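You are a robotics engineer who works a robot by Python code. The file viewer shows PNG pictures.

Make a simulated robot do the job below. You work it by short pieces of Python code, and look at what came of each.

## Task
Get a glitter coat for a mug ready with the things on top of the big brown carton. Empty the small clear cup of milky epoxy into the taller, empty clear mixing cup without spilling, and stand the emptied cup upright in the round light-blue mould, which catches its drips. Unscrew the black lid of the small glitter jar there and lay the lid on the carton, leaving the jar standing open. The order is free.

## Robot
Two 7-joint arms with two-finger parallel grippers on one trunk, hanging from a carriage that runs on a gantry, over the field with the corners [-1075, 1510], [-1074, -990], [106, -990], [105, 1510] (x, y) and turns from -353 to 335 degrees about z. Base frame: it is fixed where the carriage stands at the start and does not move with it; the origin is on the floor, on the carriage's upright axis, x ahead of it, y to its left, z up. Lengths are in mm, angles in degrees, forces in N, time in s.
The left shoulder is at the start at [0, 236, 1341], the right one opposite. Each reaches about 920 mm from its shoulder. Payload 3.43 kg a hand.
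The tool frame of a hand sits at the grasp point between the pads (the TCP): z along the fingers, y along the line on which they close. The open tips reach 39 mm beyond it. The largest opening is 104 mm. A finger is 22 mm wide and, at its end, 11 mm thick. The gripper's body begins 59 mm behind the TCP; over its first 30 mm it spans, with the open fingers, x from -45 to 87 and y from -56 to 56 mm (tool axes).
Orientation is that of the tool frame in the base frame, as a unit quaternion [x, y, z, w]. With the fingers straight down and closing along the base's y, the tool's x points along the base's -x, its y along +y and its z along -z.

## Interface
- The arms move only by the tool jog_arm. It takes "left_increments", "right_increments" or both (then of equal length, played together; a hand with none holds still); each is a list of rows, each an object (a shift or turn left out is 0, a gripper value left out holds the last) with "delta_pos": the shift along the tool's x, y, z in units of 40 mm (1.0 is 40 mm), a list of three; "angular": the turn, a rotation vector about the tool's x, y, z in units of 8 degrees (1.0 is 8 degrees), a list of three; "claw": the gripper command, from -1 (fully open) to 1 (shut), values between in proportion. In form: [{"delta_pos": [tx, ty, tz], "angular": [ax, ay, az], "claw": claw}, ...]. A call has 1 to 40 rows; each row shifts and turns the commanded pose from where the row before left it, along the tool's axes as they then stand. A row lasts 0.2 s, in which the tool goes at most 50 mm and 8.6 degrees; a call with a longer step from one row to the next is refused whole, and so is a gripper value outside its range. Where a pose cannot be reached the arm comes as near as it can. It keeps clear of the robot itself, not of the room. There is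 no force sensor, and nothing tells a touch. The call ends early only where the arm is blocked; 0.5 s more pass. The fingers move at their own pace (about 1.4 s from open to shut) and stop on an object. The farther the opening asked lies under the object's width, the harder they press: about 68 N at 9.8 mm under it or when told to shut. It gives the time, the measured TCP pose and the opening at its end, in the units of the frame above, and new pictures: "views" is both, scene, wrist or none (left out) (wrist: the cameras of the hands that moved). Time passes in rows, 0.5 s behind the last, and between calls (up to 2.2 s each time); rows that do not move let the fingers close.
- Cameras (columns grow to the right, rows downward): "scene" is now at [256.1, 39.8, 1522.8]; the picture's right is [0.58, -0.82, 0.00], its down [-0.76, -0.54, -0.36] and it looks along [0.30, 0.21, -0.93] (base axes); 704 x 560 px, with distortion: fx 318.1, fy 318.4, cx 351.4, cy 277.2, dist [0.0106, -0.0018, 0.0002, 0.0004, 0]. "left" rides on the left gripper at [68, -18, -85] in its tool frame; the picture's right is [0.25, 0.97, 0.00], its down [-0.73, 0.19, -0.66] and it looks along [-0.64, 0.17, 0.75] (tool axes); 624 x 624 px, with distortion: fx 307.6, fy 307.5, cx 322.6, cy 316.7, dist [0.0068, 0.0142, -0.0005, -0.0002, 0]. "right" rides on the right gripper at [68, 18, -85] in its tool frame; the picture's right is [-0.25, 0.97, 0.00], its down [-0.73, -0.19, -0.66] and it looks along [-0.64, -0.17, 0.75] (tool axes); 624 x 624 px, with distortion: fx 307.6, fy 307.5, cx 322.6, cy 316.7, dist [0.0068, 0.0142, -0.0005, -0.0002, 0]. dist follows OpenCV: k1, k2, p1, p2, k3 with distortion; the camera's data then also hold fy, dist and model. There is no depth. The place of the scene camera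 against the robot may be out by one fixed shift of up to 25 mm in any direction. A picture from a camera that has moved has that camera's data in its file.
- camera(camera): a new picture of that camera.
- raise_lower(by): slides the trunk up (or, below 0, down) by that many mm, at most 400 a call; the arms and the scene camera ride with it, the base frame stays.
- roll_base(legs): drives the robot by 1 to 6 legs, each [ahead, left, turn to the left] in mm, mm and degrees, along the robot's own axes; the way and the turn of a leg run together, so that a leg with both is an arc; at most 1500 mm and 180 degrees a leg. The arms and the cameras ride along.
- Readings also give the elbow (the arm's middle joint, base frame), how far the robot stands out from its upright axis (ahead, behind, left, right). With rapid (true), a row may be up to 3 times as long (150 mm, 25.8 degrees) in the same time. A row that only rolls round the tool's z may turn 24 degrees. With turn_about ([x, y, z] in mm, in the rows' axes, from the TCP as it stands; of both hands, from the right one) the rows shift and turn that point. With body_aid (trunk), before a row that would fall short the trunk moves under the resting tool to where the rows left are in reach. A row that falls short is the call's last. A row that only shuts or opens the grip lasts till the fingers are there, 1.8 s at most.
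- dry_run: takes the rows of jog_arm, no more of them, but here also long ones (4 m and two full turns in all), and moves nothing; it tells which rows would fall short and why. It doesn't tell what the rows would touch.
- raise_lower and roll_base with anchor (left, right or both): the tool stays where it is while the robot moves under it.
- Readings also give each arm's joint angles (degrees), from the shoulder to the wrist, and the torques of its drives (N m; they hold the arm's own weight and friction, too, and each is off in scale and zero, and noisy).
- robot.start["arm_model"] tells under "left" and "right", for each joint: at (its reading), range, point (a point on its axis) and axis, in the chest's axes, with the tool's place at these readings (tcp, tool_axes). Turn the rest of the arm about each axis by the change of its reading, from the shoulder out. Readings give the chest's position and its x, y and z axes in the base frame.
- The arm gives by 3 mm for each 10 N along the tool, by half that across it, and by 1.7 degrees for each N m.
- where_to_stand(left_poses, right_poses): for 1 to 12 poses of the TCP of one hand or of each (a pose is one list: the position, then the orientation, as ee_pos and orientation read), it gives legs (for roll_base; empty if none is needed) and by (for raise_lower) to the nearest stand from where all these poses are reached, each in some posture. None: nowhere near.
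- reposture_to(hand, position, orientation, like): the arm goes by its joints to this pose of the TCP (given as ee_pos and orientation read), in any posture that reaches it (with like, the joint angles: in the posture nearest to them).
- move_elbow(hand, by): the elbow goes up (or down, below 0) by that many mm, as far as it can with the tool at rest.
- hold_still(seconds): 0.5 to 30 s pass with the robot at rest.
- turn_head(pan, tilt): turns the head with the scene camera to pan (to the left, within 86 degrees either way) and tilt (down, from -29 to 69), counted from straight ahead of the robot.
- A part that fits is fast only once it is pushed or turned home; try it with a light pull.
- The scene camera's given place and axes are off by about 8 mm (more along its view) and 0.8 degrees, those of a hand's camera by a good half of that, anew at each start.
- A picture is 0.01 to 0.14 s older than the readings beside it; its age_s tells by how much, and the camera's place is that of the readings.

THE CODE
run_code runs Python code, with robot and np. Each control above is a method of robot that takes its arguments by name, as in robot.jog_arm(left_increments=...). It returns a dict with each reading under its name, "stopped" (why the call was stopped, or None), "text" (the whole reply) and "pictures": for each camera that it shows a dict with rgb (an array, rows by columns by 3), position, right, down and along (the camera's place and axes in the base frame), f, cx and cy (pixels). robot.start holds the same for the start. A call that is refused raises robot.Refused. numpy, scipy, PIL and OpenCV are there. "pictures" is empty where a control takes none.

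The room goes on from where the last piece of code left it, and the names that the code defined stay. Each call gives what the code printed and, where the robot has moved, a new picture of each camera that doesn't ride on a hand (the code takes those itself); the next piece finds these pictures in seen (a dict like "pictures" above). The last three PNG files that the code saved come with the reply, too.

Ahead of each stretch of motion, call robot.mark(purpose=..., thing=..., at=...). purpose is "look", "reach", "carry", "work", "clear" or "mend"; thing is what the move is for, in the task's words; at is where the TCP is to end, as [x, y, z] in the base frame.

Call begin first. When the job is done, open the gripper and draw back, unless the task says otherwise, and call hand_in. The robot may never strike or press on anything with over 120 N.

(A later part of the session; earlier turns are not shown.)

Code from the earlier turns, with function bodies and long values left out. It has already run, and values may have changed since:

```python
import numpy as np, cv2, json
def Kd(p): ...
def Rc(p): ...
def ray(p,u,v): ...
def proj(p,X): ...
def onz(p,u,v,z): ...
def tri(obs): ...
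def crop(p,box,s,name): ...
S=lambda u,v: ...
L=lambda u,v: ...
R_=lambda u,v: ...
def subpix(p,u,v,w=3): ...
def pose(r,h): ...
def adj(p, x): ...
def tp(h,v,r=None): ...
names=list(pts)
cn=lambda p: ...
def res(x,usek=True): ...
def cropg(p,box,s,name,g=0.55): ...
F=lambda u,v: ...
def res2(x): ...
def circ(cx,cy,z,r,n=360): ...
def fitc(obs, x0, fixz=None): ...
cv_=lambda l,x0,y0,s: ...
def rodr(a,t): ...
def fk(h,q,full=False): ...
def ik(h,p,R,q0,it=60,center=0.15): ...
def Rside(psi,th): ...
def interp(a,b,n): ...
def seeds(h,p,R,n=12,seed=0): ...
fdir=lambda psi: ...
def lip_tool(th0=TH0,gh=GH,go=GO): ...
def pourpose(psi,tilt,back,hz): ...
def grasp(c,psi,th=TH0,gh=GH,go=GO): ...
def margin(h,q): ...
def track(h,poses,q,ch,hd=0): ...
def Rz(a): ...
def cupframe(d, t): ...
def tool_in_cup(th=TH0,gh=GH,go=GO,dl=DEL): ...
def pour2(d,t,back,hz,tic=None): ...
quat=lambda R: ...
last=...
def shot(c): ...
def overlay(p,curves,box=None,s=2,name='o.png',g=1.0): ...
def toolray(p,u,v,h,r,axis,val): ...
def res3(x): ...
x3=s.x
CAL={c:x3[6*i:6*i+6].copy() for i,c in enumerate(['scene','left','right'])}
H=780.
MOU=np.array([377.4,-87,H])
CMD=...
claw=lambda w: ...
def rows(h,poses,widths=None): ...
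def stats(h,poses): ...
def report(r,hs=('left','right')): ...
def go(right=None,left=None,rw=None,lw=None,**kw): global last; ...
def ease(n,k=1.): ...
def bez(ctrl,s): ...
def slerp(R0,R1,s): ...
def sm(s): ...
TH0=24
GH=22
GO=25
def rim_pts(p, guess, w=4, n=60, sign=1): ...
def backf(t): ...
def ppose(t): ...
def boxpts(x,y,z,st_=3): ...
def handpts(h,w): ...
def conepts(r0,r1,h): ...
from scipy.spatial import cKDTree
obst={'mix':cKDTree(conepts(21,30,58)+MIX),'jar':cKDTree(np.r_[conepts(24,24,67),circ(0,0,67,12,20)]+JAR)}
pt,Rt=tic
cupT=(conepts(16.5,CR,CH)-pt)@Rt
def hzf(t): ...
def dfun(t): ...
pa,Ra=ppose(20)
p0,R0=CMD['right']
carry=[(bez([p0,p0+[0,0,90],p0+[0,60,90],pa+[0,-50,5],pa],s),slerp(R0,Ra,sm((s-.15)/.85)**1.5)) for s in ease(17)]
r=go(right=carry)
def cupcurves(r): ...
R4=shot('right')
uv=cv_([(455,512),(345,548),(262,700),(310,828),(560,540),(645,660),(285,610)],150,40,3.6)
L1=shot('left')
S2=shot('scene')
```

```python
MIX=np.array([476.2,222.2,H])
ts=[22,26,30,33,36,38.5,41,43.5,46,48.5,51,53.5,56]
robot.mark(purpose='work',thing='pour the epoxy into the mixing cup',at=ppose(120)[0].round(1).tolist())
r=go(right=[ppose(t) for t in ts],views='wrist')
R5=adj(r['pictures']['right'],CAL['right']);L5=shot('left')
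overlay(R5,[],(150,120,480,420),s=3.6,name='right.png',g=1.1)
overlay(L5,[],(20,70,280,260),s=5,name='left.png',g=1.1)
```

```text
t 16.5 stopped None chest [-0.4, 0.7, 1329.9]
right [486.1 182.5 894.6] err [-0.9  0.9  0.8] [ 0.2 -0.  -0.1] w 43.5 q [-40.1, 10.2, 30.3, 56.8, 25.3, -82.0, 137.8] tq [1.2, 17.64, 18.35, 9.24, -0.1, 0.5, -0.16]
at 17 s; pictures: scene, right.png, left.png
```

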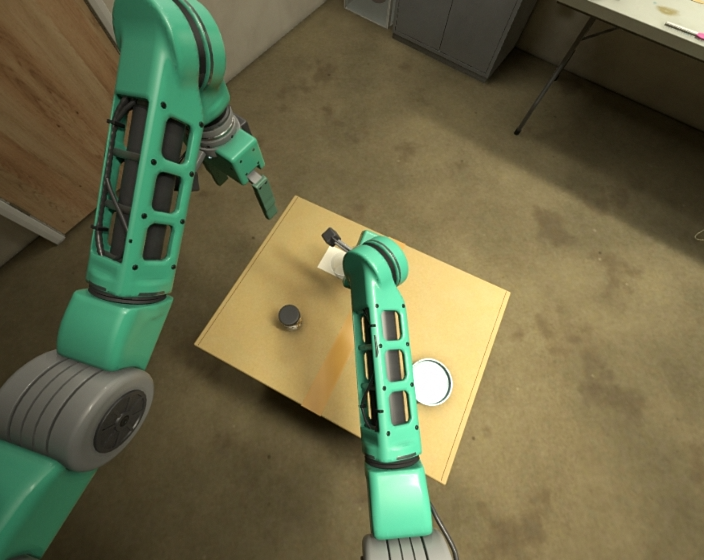

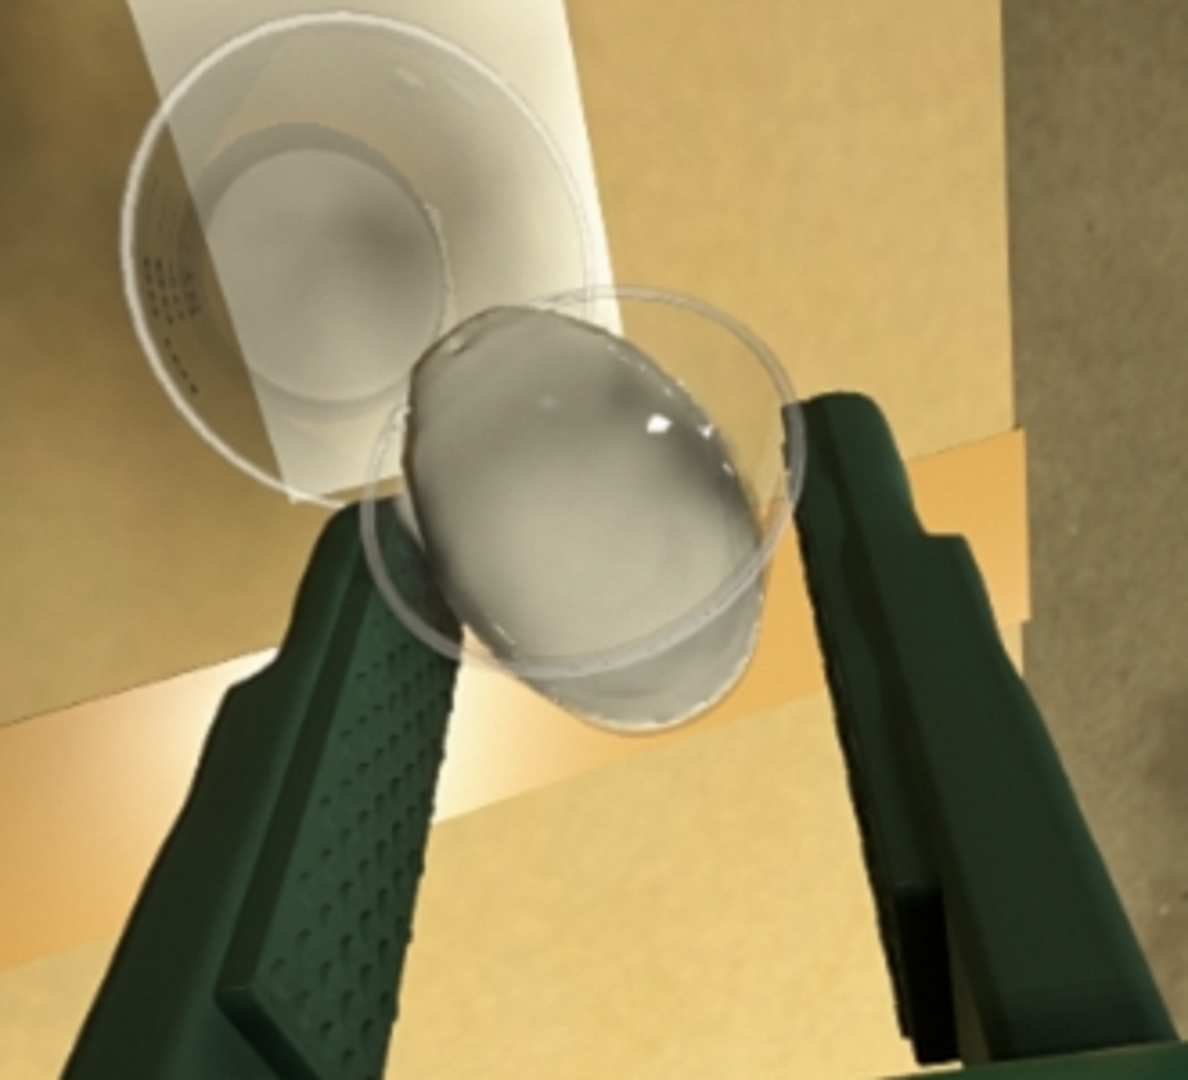

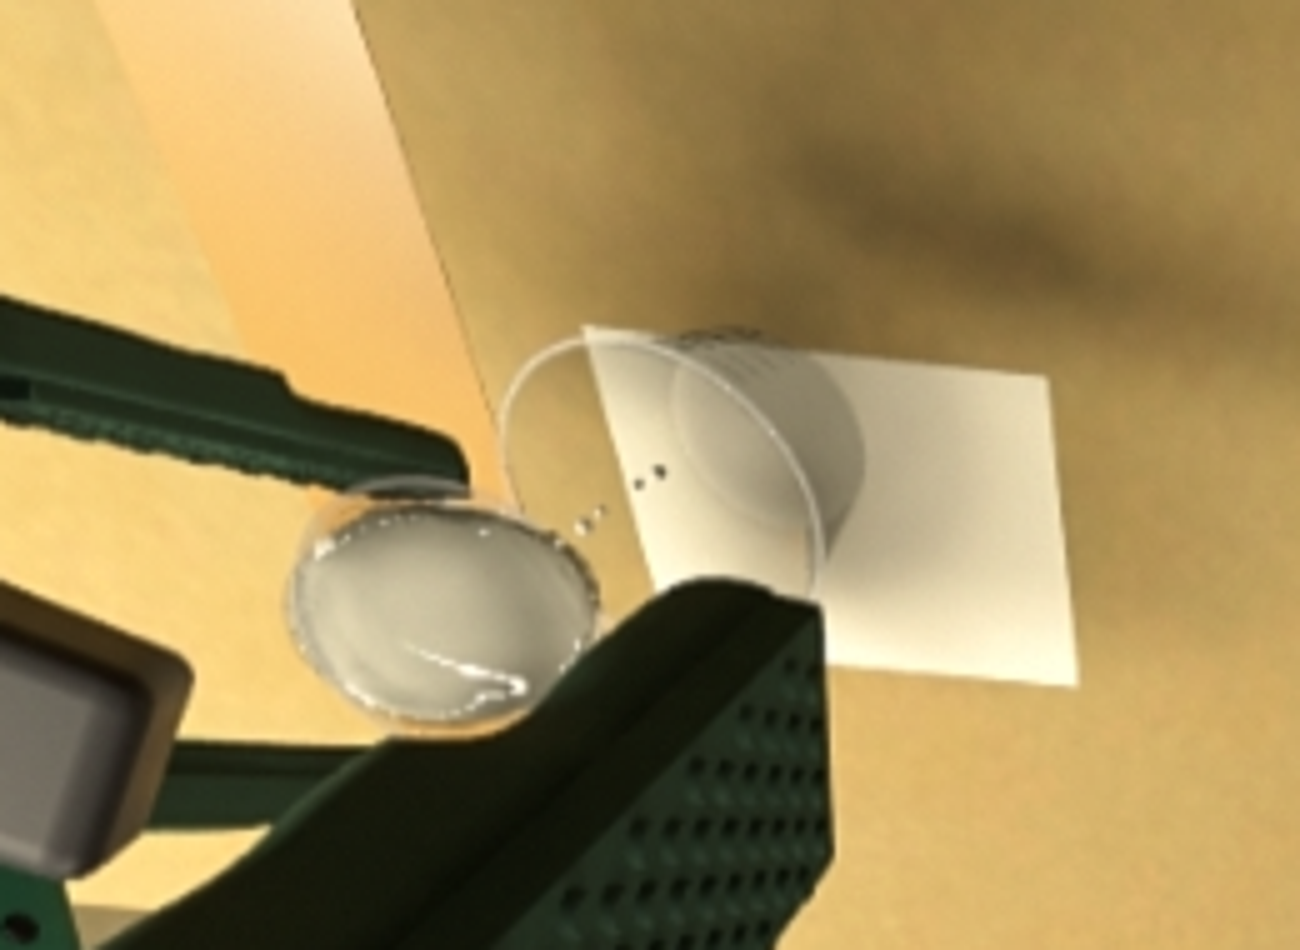

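```python
def backf(t): return np.interp(t,[0,35,56,64,90,130],[14,11,10.2,6,5,2])
for t in (60,65,70,80,90,100,120):
    p,R=ppose(t);D=handpts('right',44);D['cup']=cupT
    W=np.concatenate(list(D.values()))@R.T+p
    print(t,round(cKDTree(conepts(21,30,58)+MIX).query(W)[0].min(),1),end='; ')
ts=np.arange(57.5,80.1,1.5)
r=go(right=[ppose(t) for t in ts],views='wrist')
R5=adj(r['pictures']['right'],CAL['right']);L5=shot('left')
overlay(R5,[],(150,60,480,400),s=3.4,name='right.png',g=1.1)
overlay(L5,[],(20,70,280,260),s=5,name='left.png',g=1.1)
```

```text
60 8.5; 65 8.3; 70 8.1; 80 8.5; 90 8.5; 100 9.9; 120 13.3; t 22.4 stopped None chest [-0.3, 0.6, 1329.9]
right [478.8 199.3 896.9] err [-0.2 -0.3 -0.2] [0.1 0.1 0.1] w 43.5 q [-48.8, 16.5, 24.5, 54.9, 3.5, -85.7, 137.8] tq [-0.06, 18.43, 18.04, 9.24, -0.7, 0.26, -0.14]
at 23 s; pictures: scene, right.png, left.png
```

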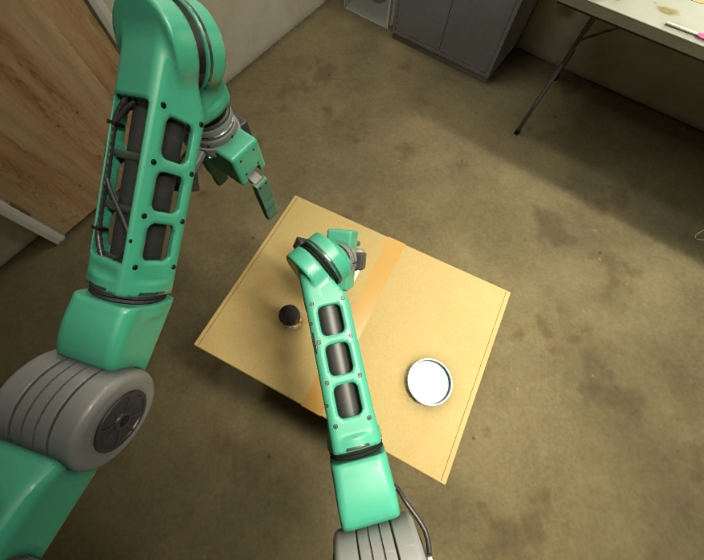

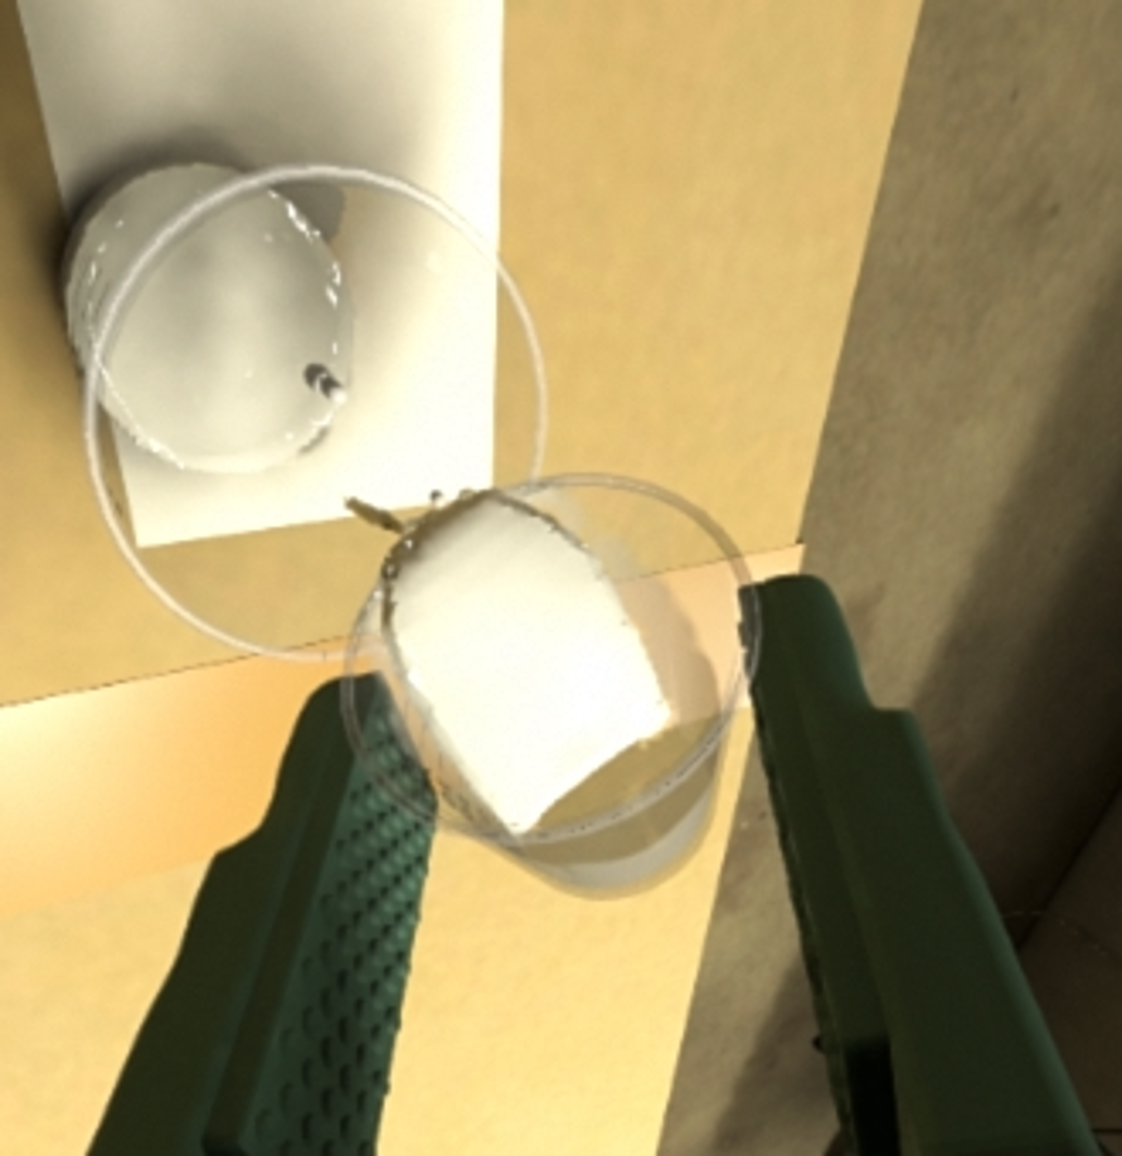

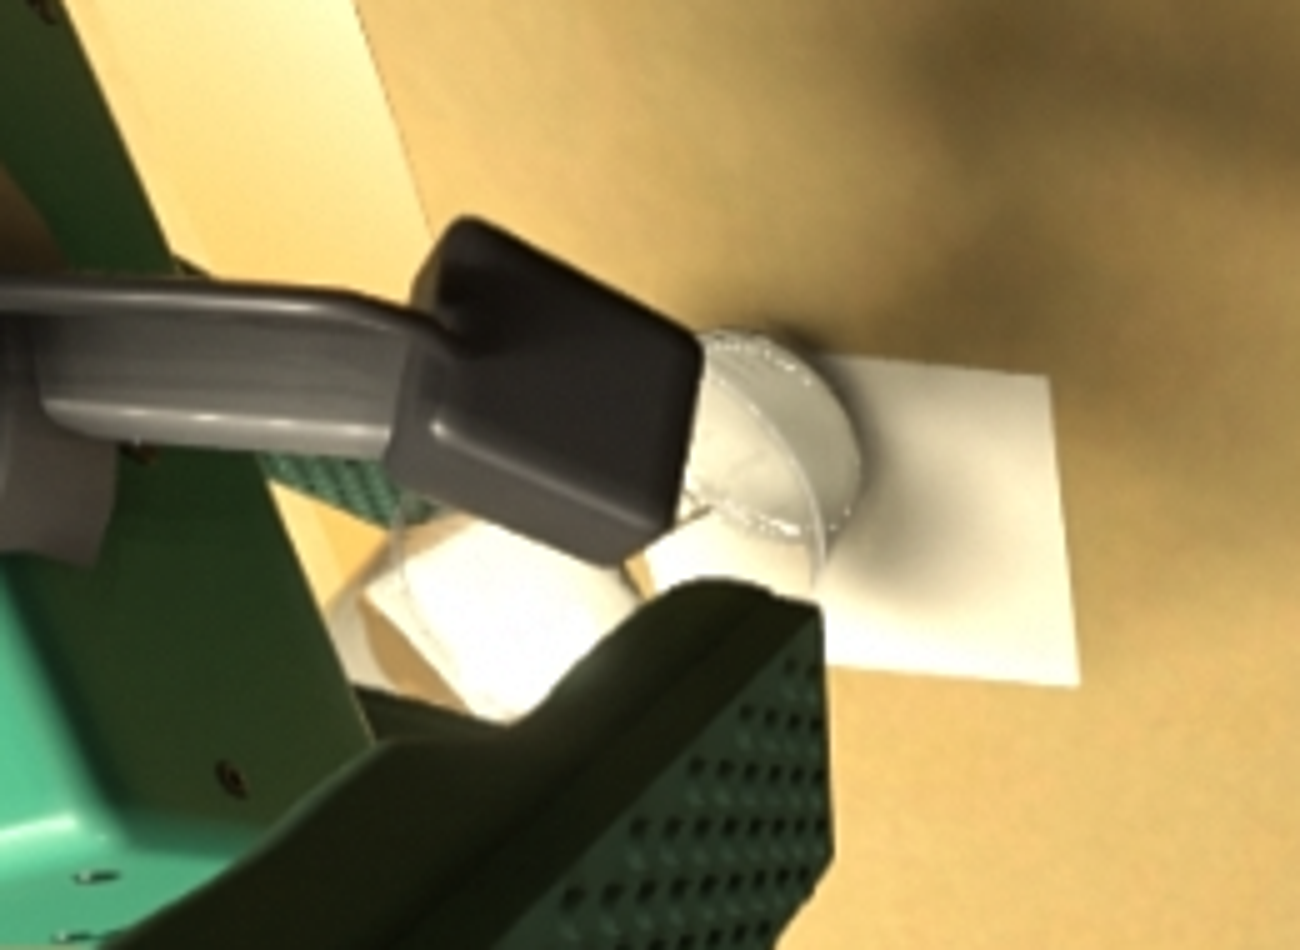

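```python
ts=np.arange(82,120.1,2)
print(robot.dry_run(right_increments=rows('right',[ppose(t) for t in ts]))['text'])
r=go(right=[ppose(t) for t in ts])
r=robot.hold_still(seconds=2)
R5=shot('right');L5=shot('left')
overlay(R5,[],(100,60,480,400),s=3.2,name='right.png',g=1.1)
overlay(L5,[],(20,70,280,260),s=5,name='left.png',g=1.1)
```

```text
every row is in reach
t 28.8 stopped None chest [1.0, 0.4, 1332.7]
right [460.  221.8 893. ] err [ 1.3 -0.8  0.7] [-0.1  0.2 -0.1] w 43.5 q [-60.8, 24.0, 15.0, 43.2, -38.1, -83.0, 141.3] tq [0.0, 18.72, 17.52, 9.13, -1.07, -0.32, -0.18]
at 31 s; pictures: scene, right.png, left.png
```

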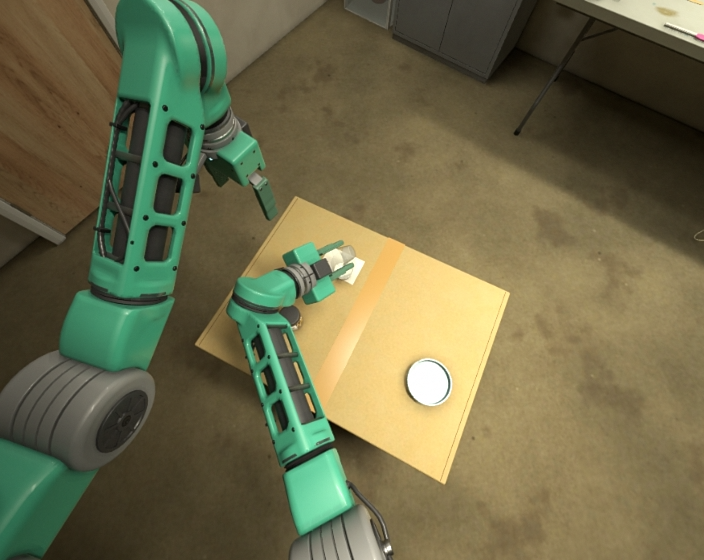

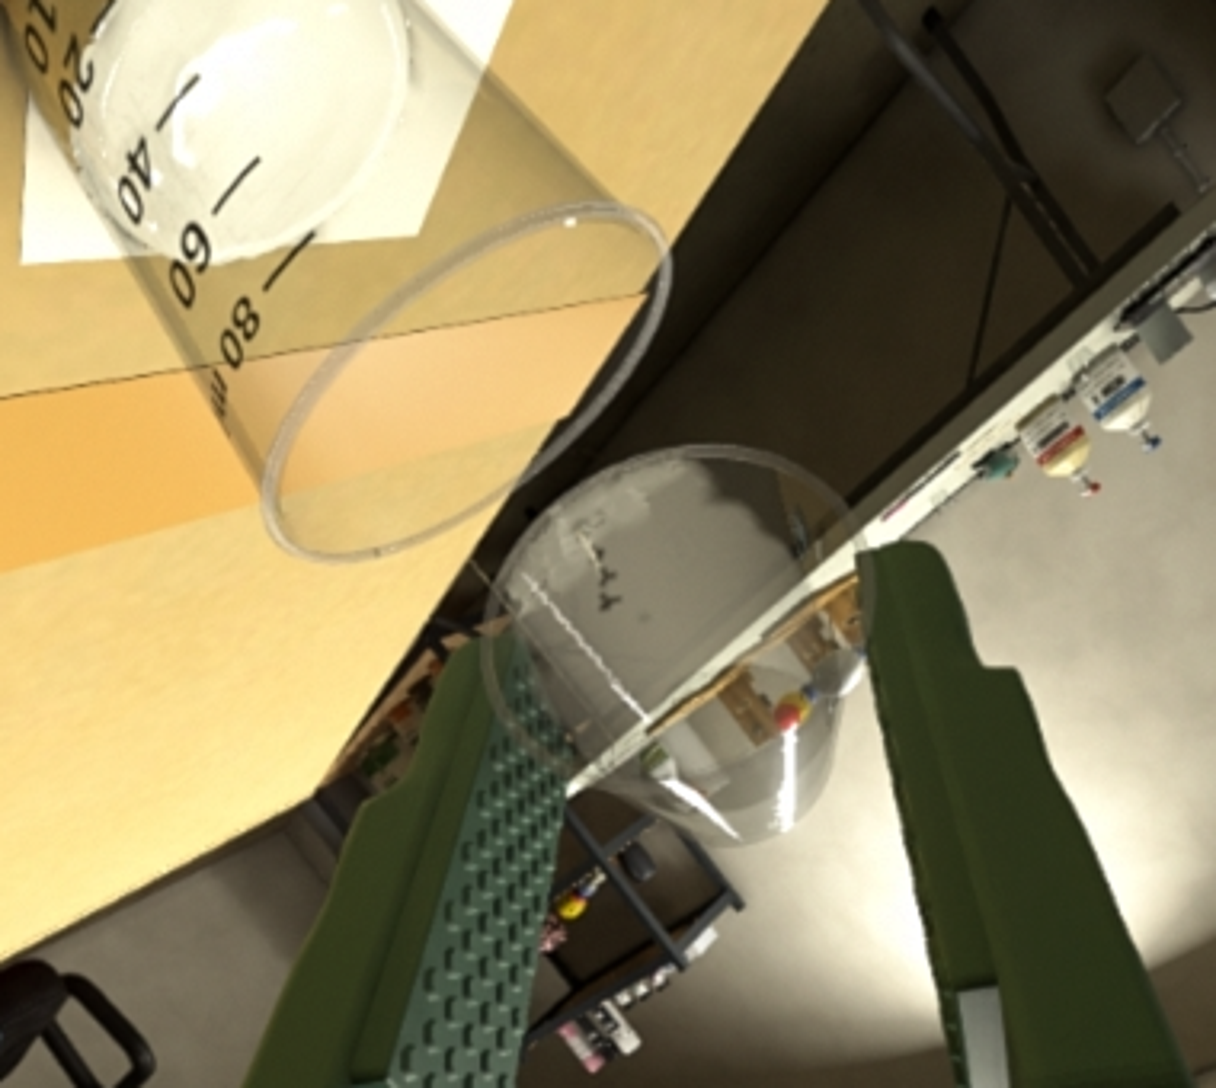

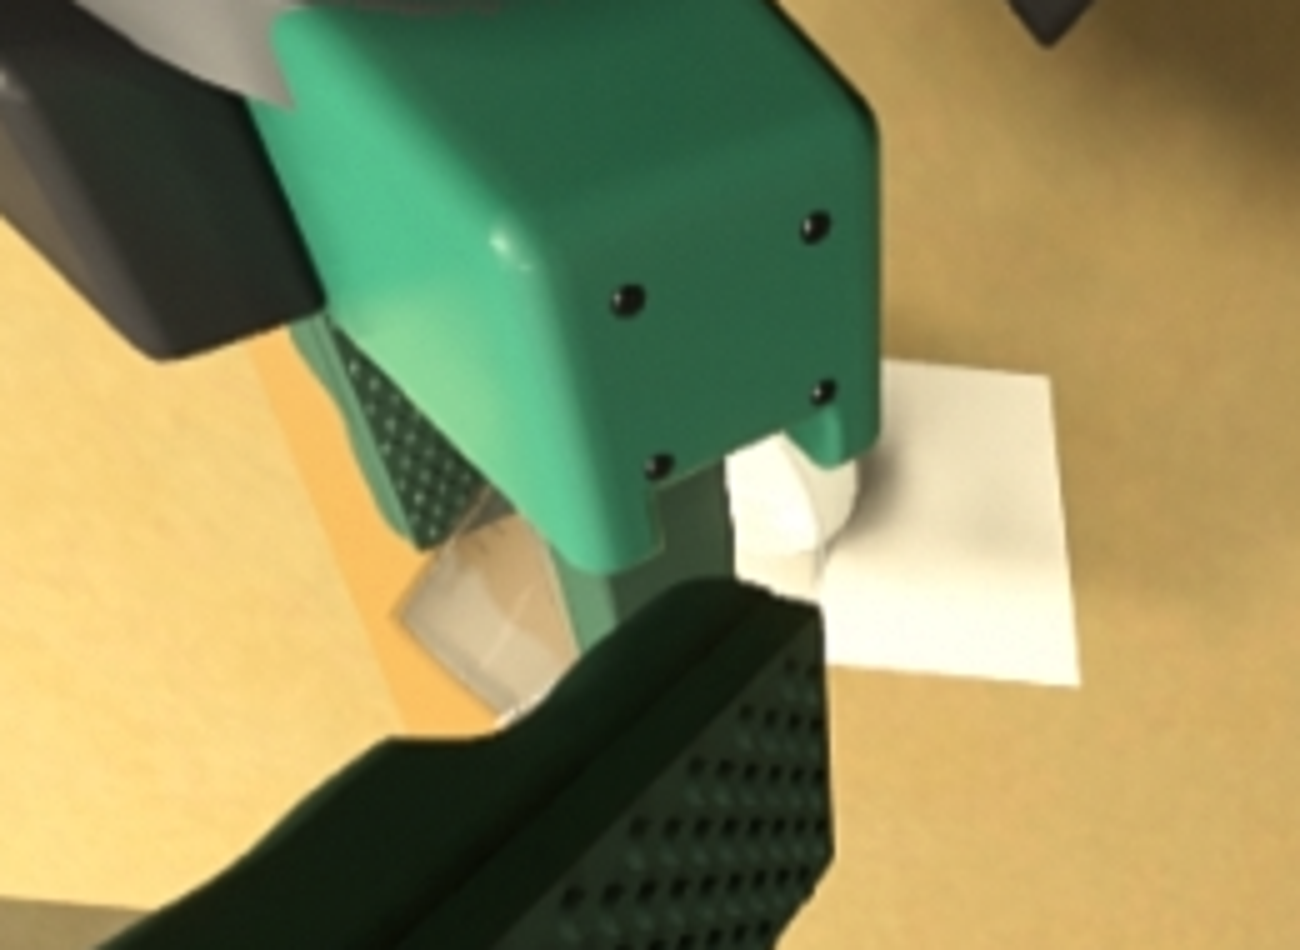

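```python
r=robot.hold_still(seconds=2)
R6=shot('right')
overlay(R6,[],(60,0,420,360),s=3.4,name='right.png',g=.9)
overlay(R6,[],(225,175,395,345),s=7,name='a.png',g=.7)
```

```text
at 33 s; pictures: scene, right.png, a.png
```

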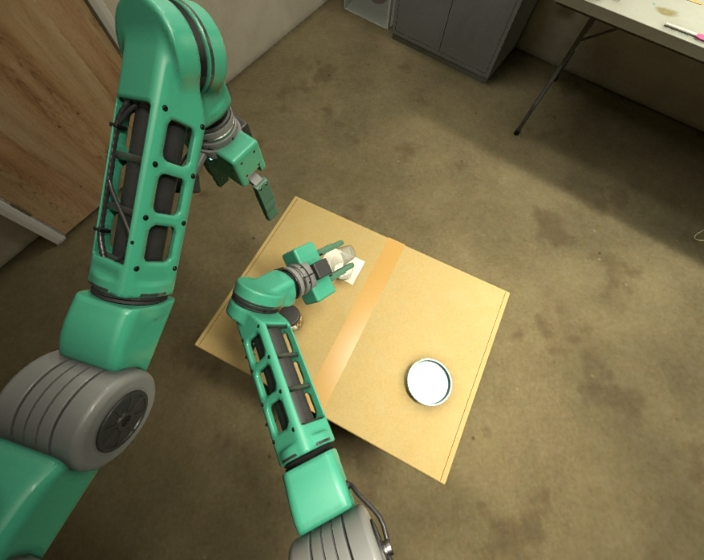

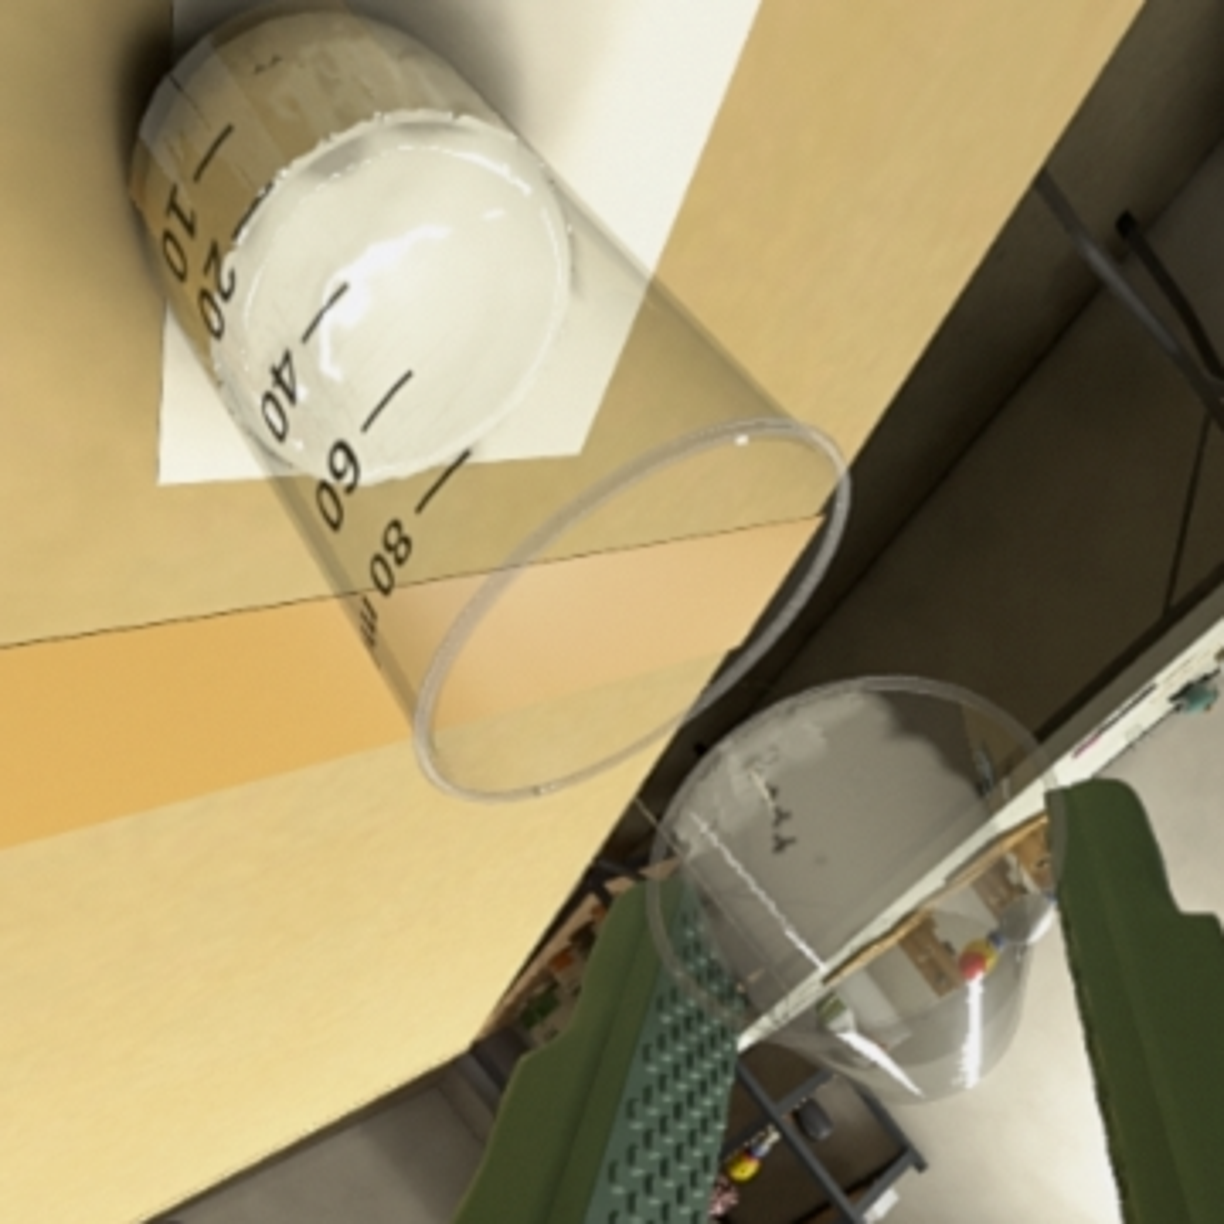

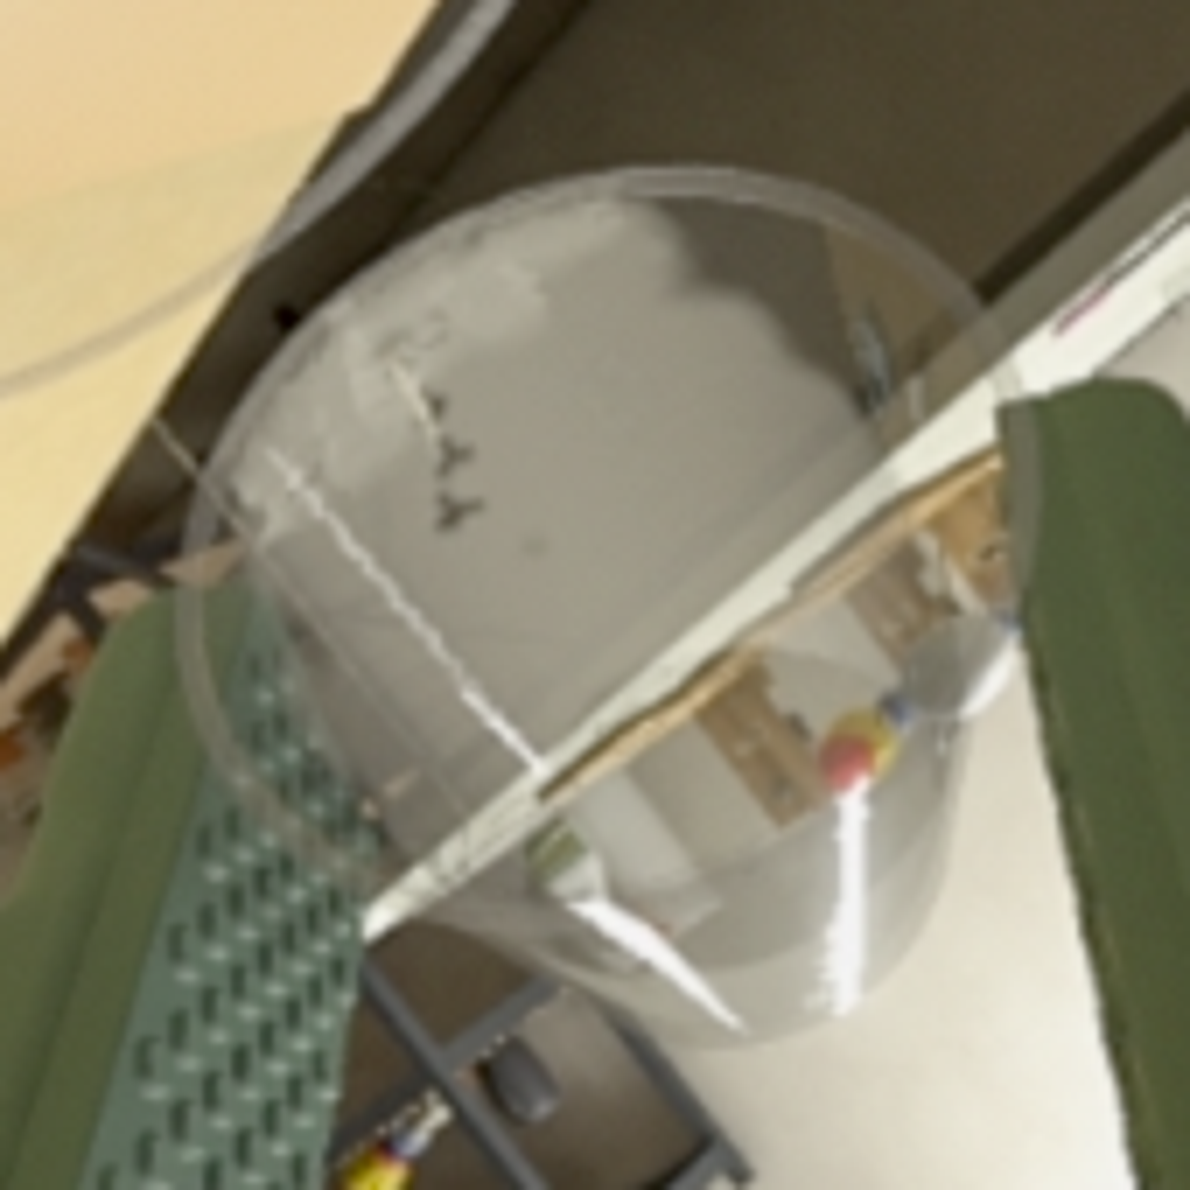

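```python
PSM=68
pm,Rm=grasp(MOU+[0,0,5],PSM,TH0,GH,GO)
def rp(t):
    p,R=ppose(t);return p+[0,0,5*sm((120-t)/30)],R
back=[rp(t) for t in (117,111,104,97,90,83,76,69,62,55)]
p0,R0=back[-1];v=back[-1][0]-back[-2][0];pe=pm+[0,0,18]
n=16;ss=np.arange(1,n+1)/n
fly=[]
for s in ss:
    u=.22*s+.78*sm(s) if s<.5 else None
    u=np.interp(s,[0,1],[0,1]);u=(3*u**2-2*u**3)+.25*u*(1-u)**2
    fly.append((bez([p0,p0+[12,-70,12],pe+[10,30,70],pe],u),slerp(R0,Rm,1-(1-min(1,s/.8))**1.5)))
path=back+fly;print(stats('right',path))
mt=cKDTree(conepts(21,30,58)+MIX);mo=cKDTree(conepts(49,49,17.5)+MOU)
D=handpts('right',44);D['cup']=cupT;A=np.concatenate(list(D.values()))
for p,R in path:
    W=A@R.T+p;print(p.round(),round(mt.query(W)[0].min()),round(mo.query(W)[0].min()),round(np.degrees(np.arccos(min(1,(R@Rt.T)[2,2])))),end=' | ')
dr=robot.dry_run(right_increments=rows('right',path+[(pm,Rm)]))['text'];print(dr)
if dr.startswith('every') and stats('right',path)[2]<8.55:
    robot.mark(purpose='carry',thing='emptied cup to the light-blue mould',at=pm.round(1).tolist())
    r=go(right=path)
    R7=shot('right')
    overlay(R7,cupcurves(r)+[circ(377.5,-87.2,797.5,49.1,60),circ(377.5,-87.2,785,44,60)],(120,100,520,460),s=3.2,name='right.png',g=1.2)
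```

```text
(26, np.float64(36.3), np.float64(7.3))
[460. 221. 893.] 13 242 117 | [464. 218. 896.] 13 242 111 | [468. 214. 899.] 13 241 104 | [472. 210. 901.] 14 239 97 | [475. 206. 902.] 13 236 90 | [478. 201. 902.] 13 233 83 | [480. 197. 902.] 13 229 76 | [482. 193. 901.] 13 224 69 | [485. 188. 900.] 13 219 62 | [487. 181. 899.] 14 212 55 | [488. 176. 899.] 16 206 49 | [488. 165. 901.] 21 198 43 | [486. 150. 902.] 30 186 37 | [481. 130. 903.] 44 167 31 | [473. 104. 904.] 65 145 26 | [461.  75. 903.] 91 124 21 | [447.  43. 900.] 119 107 17 | [431.  10. 896.] 150 91 13 | [415. -20. 890.] 181 66 9 | [400. -47. 881.] 208 51 6 | [388. -69. 872.] 231 41 3 | [379. -86. 862.] 248 33 1 | [374. -97. 852.] 259 30 0 | [ 371. -104.  843.] 266 24 0 | [ 369. -107.  837.] 270 20 0 | [ 369. -108.  835.] 271 19 0 | every row is in reach
t 38.3 stopped None chest [1.0, 0.4, 1332.7]
right [ 368.9 -109.   835. ] err [ 0.1 -0.8 -0.2] [0.  0.3 0.3] w 43.5 q [10.5, -31.8, 27.3, 83.3, 94.2, -89.8, 110.8] tq [1.07, 4.82, 11.97, 8.88, 1.01, 0.3, -0.26]
at 39 s; pictures: scene, right.png
```

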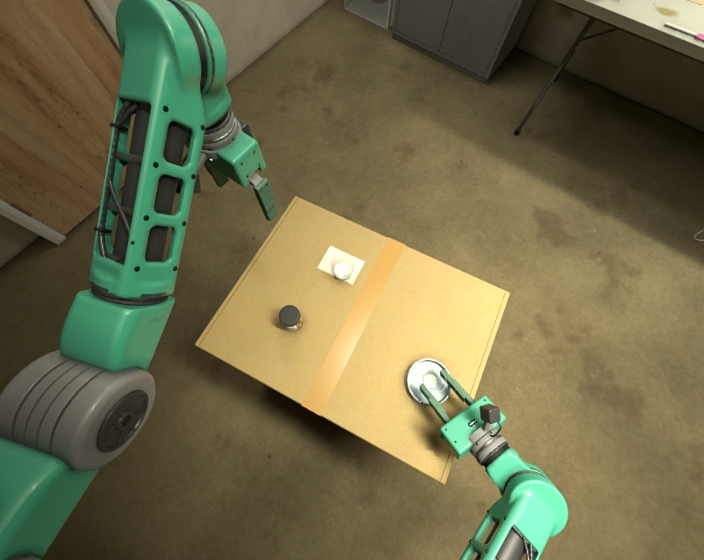

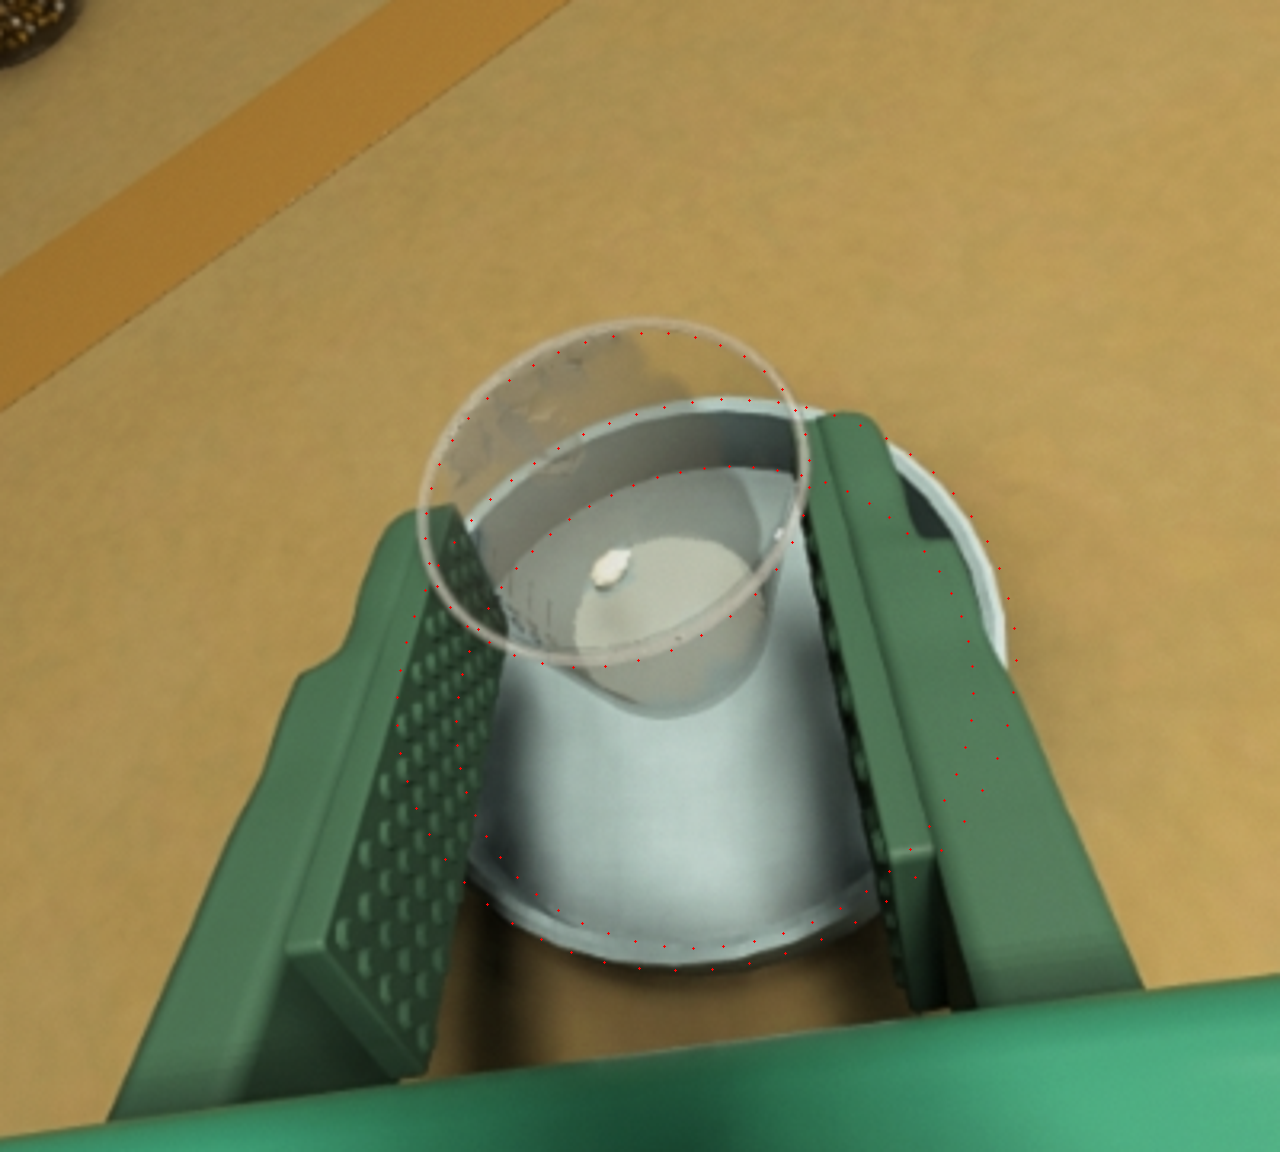

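```python
cv2_=lambda l:cv_(l,120,100,3.2)
o=fitc([(R7,cv2_([(725,396),(600,420),(480,510),(930,468),(1003,625),(680,966),(520,927),(850,925)]))],[377,-87,797,49],797.5);print('outer',o)
i_=fitc([(R7,cv2_([(725,411),(600,437),(490,522),(920,485),(680,949),(530,910),(850,903)]))],[377,-87,797,46],797.5);print('inner',i_)
for z in (782,783,784,785,786):
    print(z,[round(float(np.linalg.norm(onz(R7,u,v,z)[:2]-o[0][:2])),1) for u,v in cv2_([(735,467),(640,481),(570,517),(520,560),(790,474)])])
```

```text
outer (array([377.2, -86.5, 797.5,  49.2]), 1.05)
inner (array([377.7, -87.3, 797.5,  46.3]), 0.62)
782 [45.6, 46.2, 46.0, 46.0, 45.3]
783 [44.9, 45.4, 45.2, 45.3, 44.7]
784 [44.2, 44.6, 44.4, 44.5, 44.0]
785 [43.5, 43.8, 43.6, 43.8, 43.4]
786 [42.8, 43.0, 42.9, 43.1, 42.7]
at 39 s; pictures: none, as the robot has not moved
```

```python
p0,R0=CMD['right'];pe=np.array([p0[0],p0[1]+.5,814.6])
r=go(right=[(p0+(pe-p0)*s,R0) for s in (.25,.55,.8,.94,1)])
R8=shot('right')
overlay(R8,cupcurves(r),(120,100,520,460),s=3,name='a.png',g=1.2)
robot.mark(purpose='clear',thing='emptied cup in the mould',at=pe.round(1).tolist())
r=go(right=[CMD['right']],rw=[54])
R9=shot('right')
overlay(R9,cupcurves(r),(120,100,520,460),s=3,name='right.png',g=1.2)
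```

```text
t 40.1 stopped None chest [-0.7, 0.4, 1338.6]
right [ 369.3 -109.5  815.7] err [ 0.5 -1.8  1.1] [-0.   0.1  0.2] w 43.5 q [10.5, -29.8, 26.2, 78.8, 94.4, -88.0, 106.7] tq [1.1, 4.76, 11.14, 8.96, 0.86, 0.31, -0.23]
t 41.1 stopped None chest [-0.7, 0.4, 1338.6]
right [ 369.3 -109.6  815.6] err [ 0.5 -1.9  1. ] [-0.   0.1  0.2] w 54.4 q [10.5, -29.8, 26.2, 78.8, 94.4, -88.0, 106.7] tq [0.7, 4.99, 12.11, 8.82, 0.93, 0.32, -0.17]
at 41 s; pictures: scene, a.png, right.png
```

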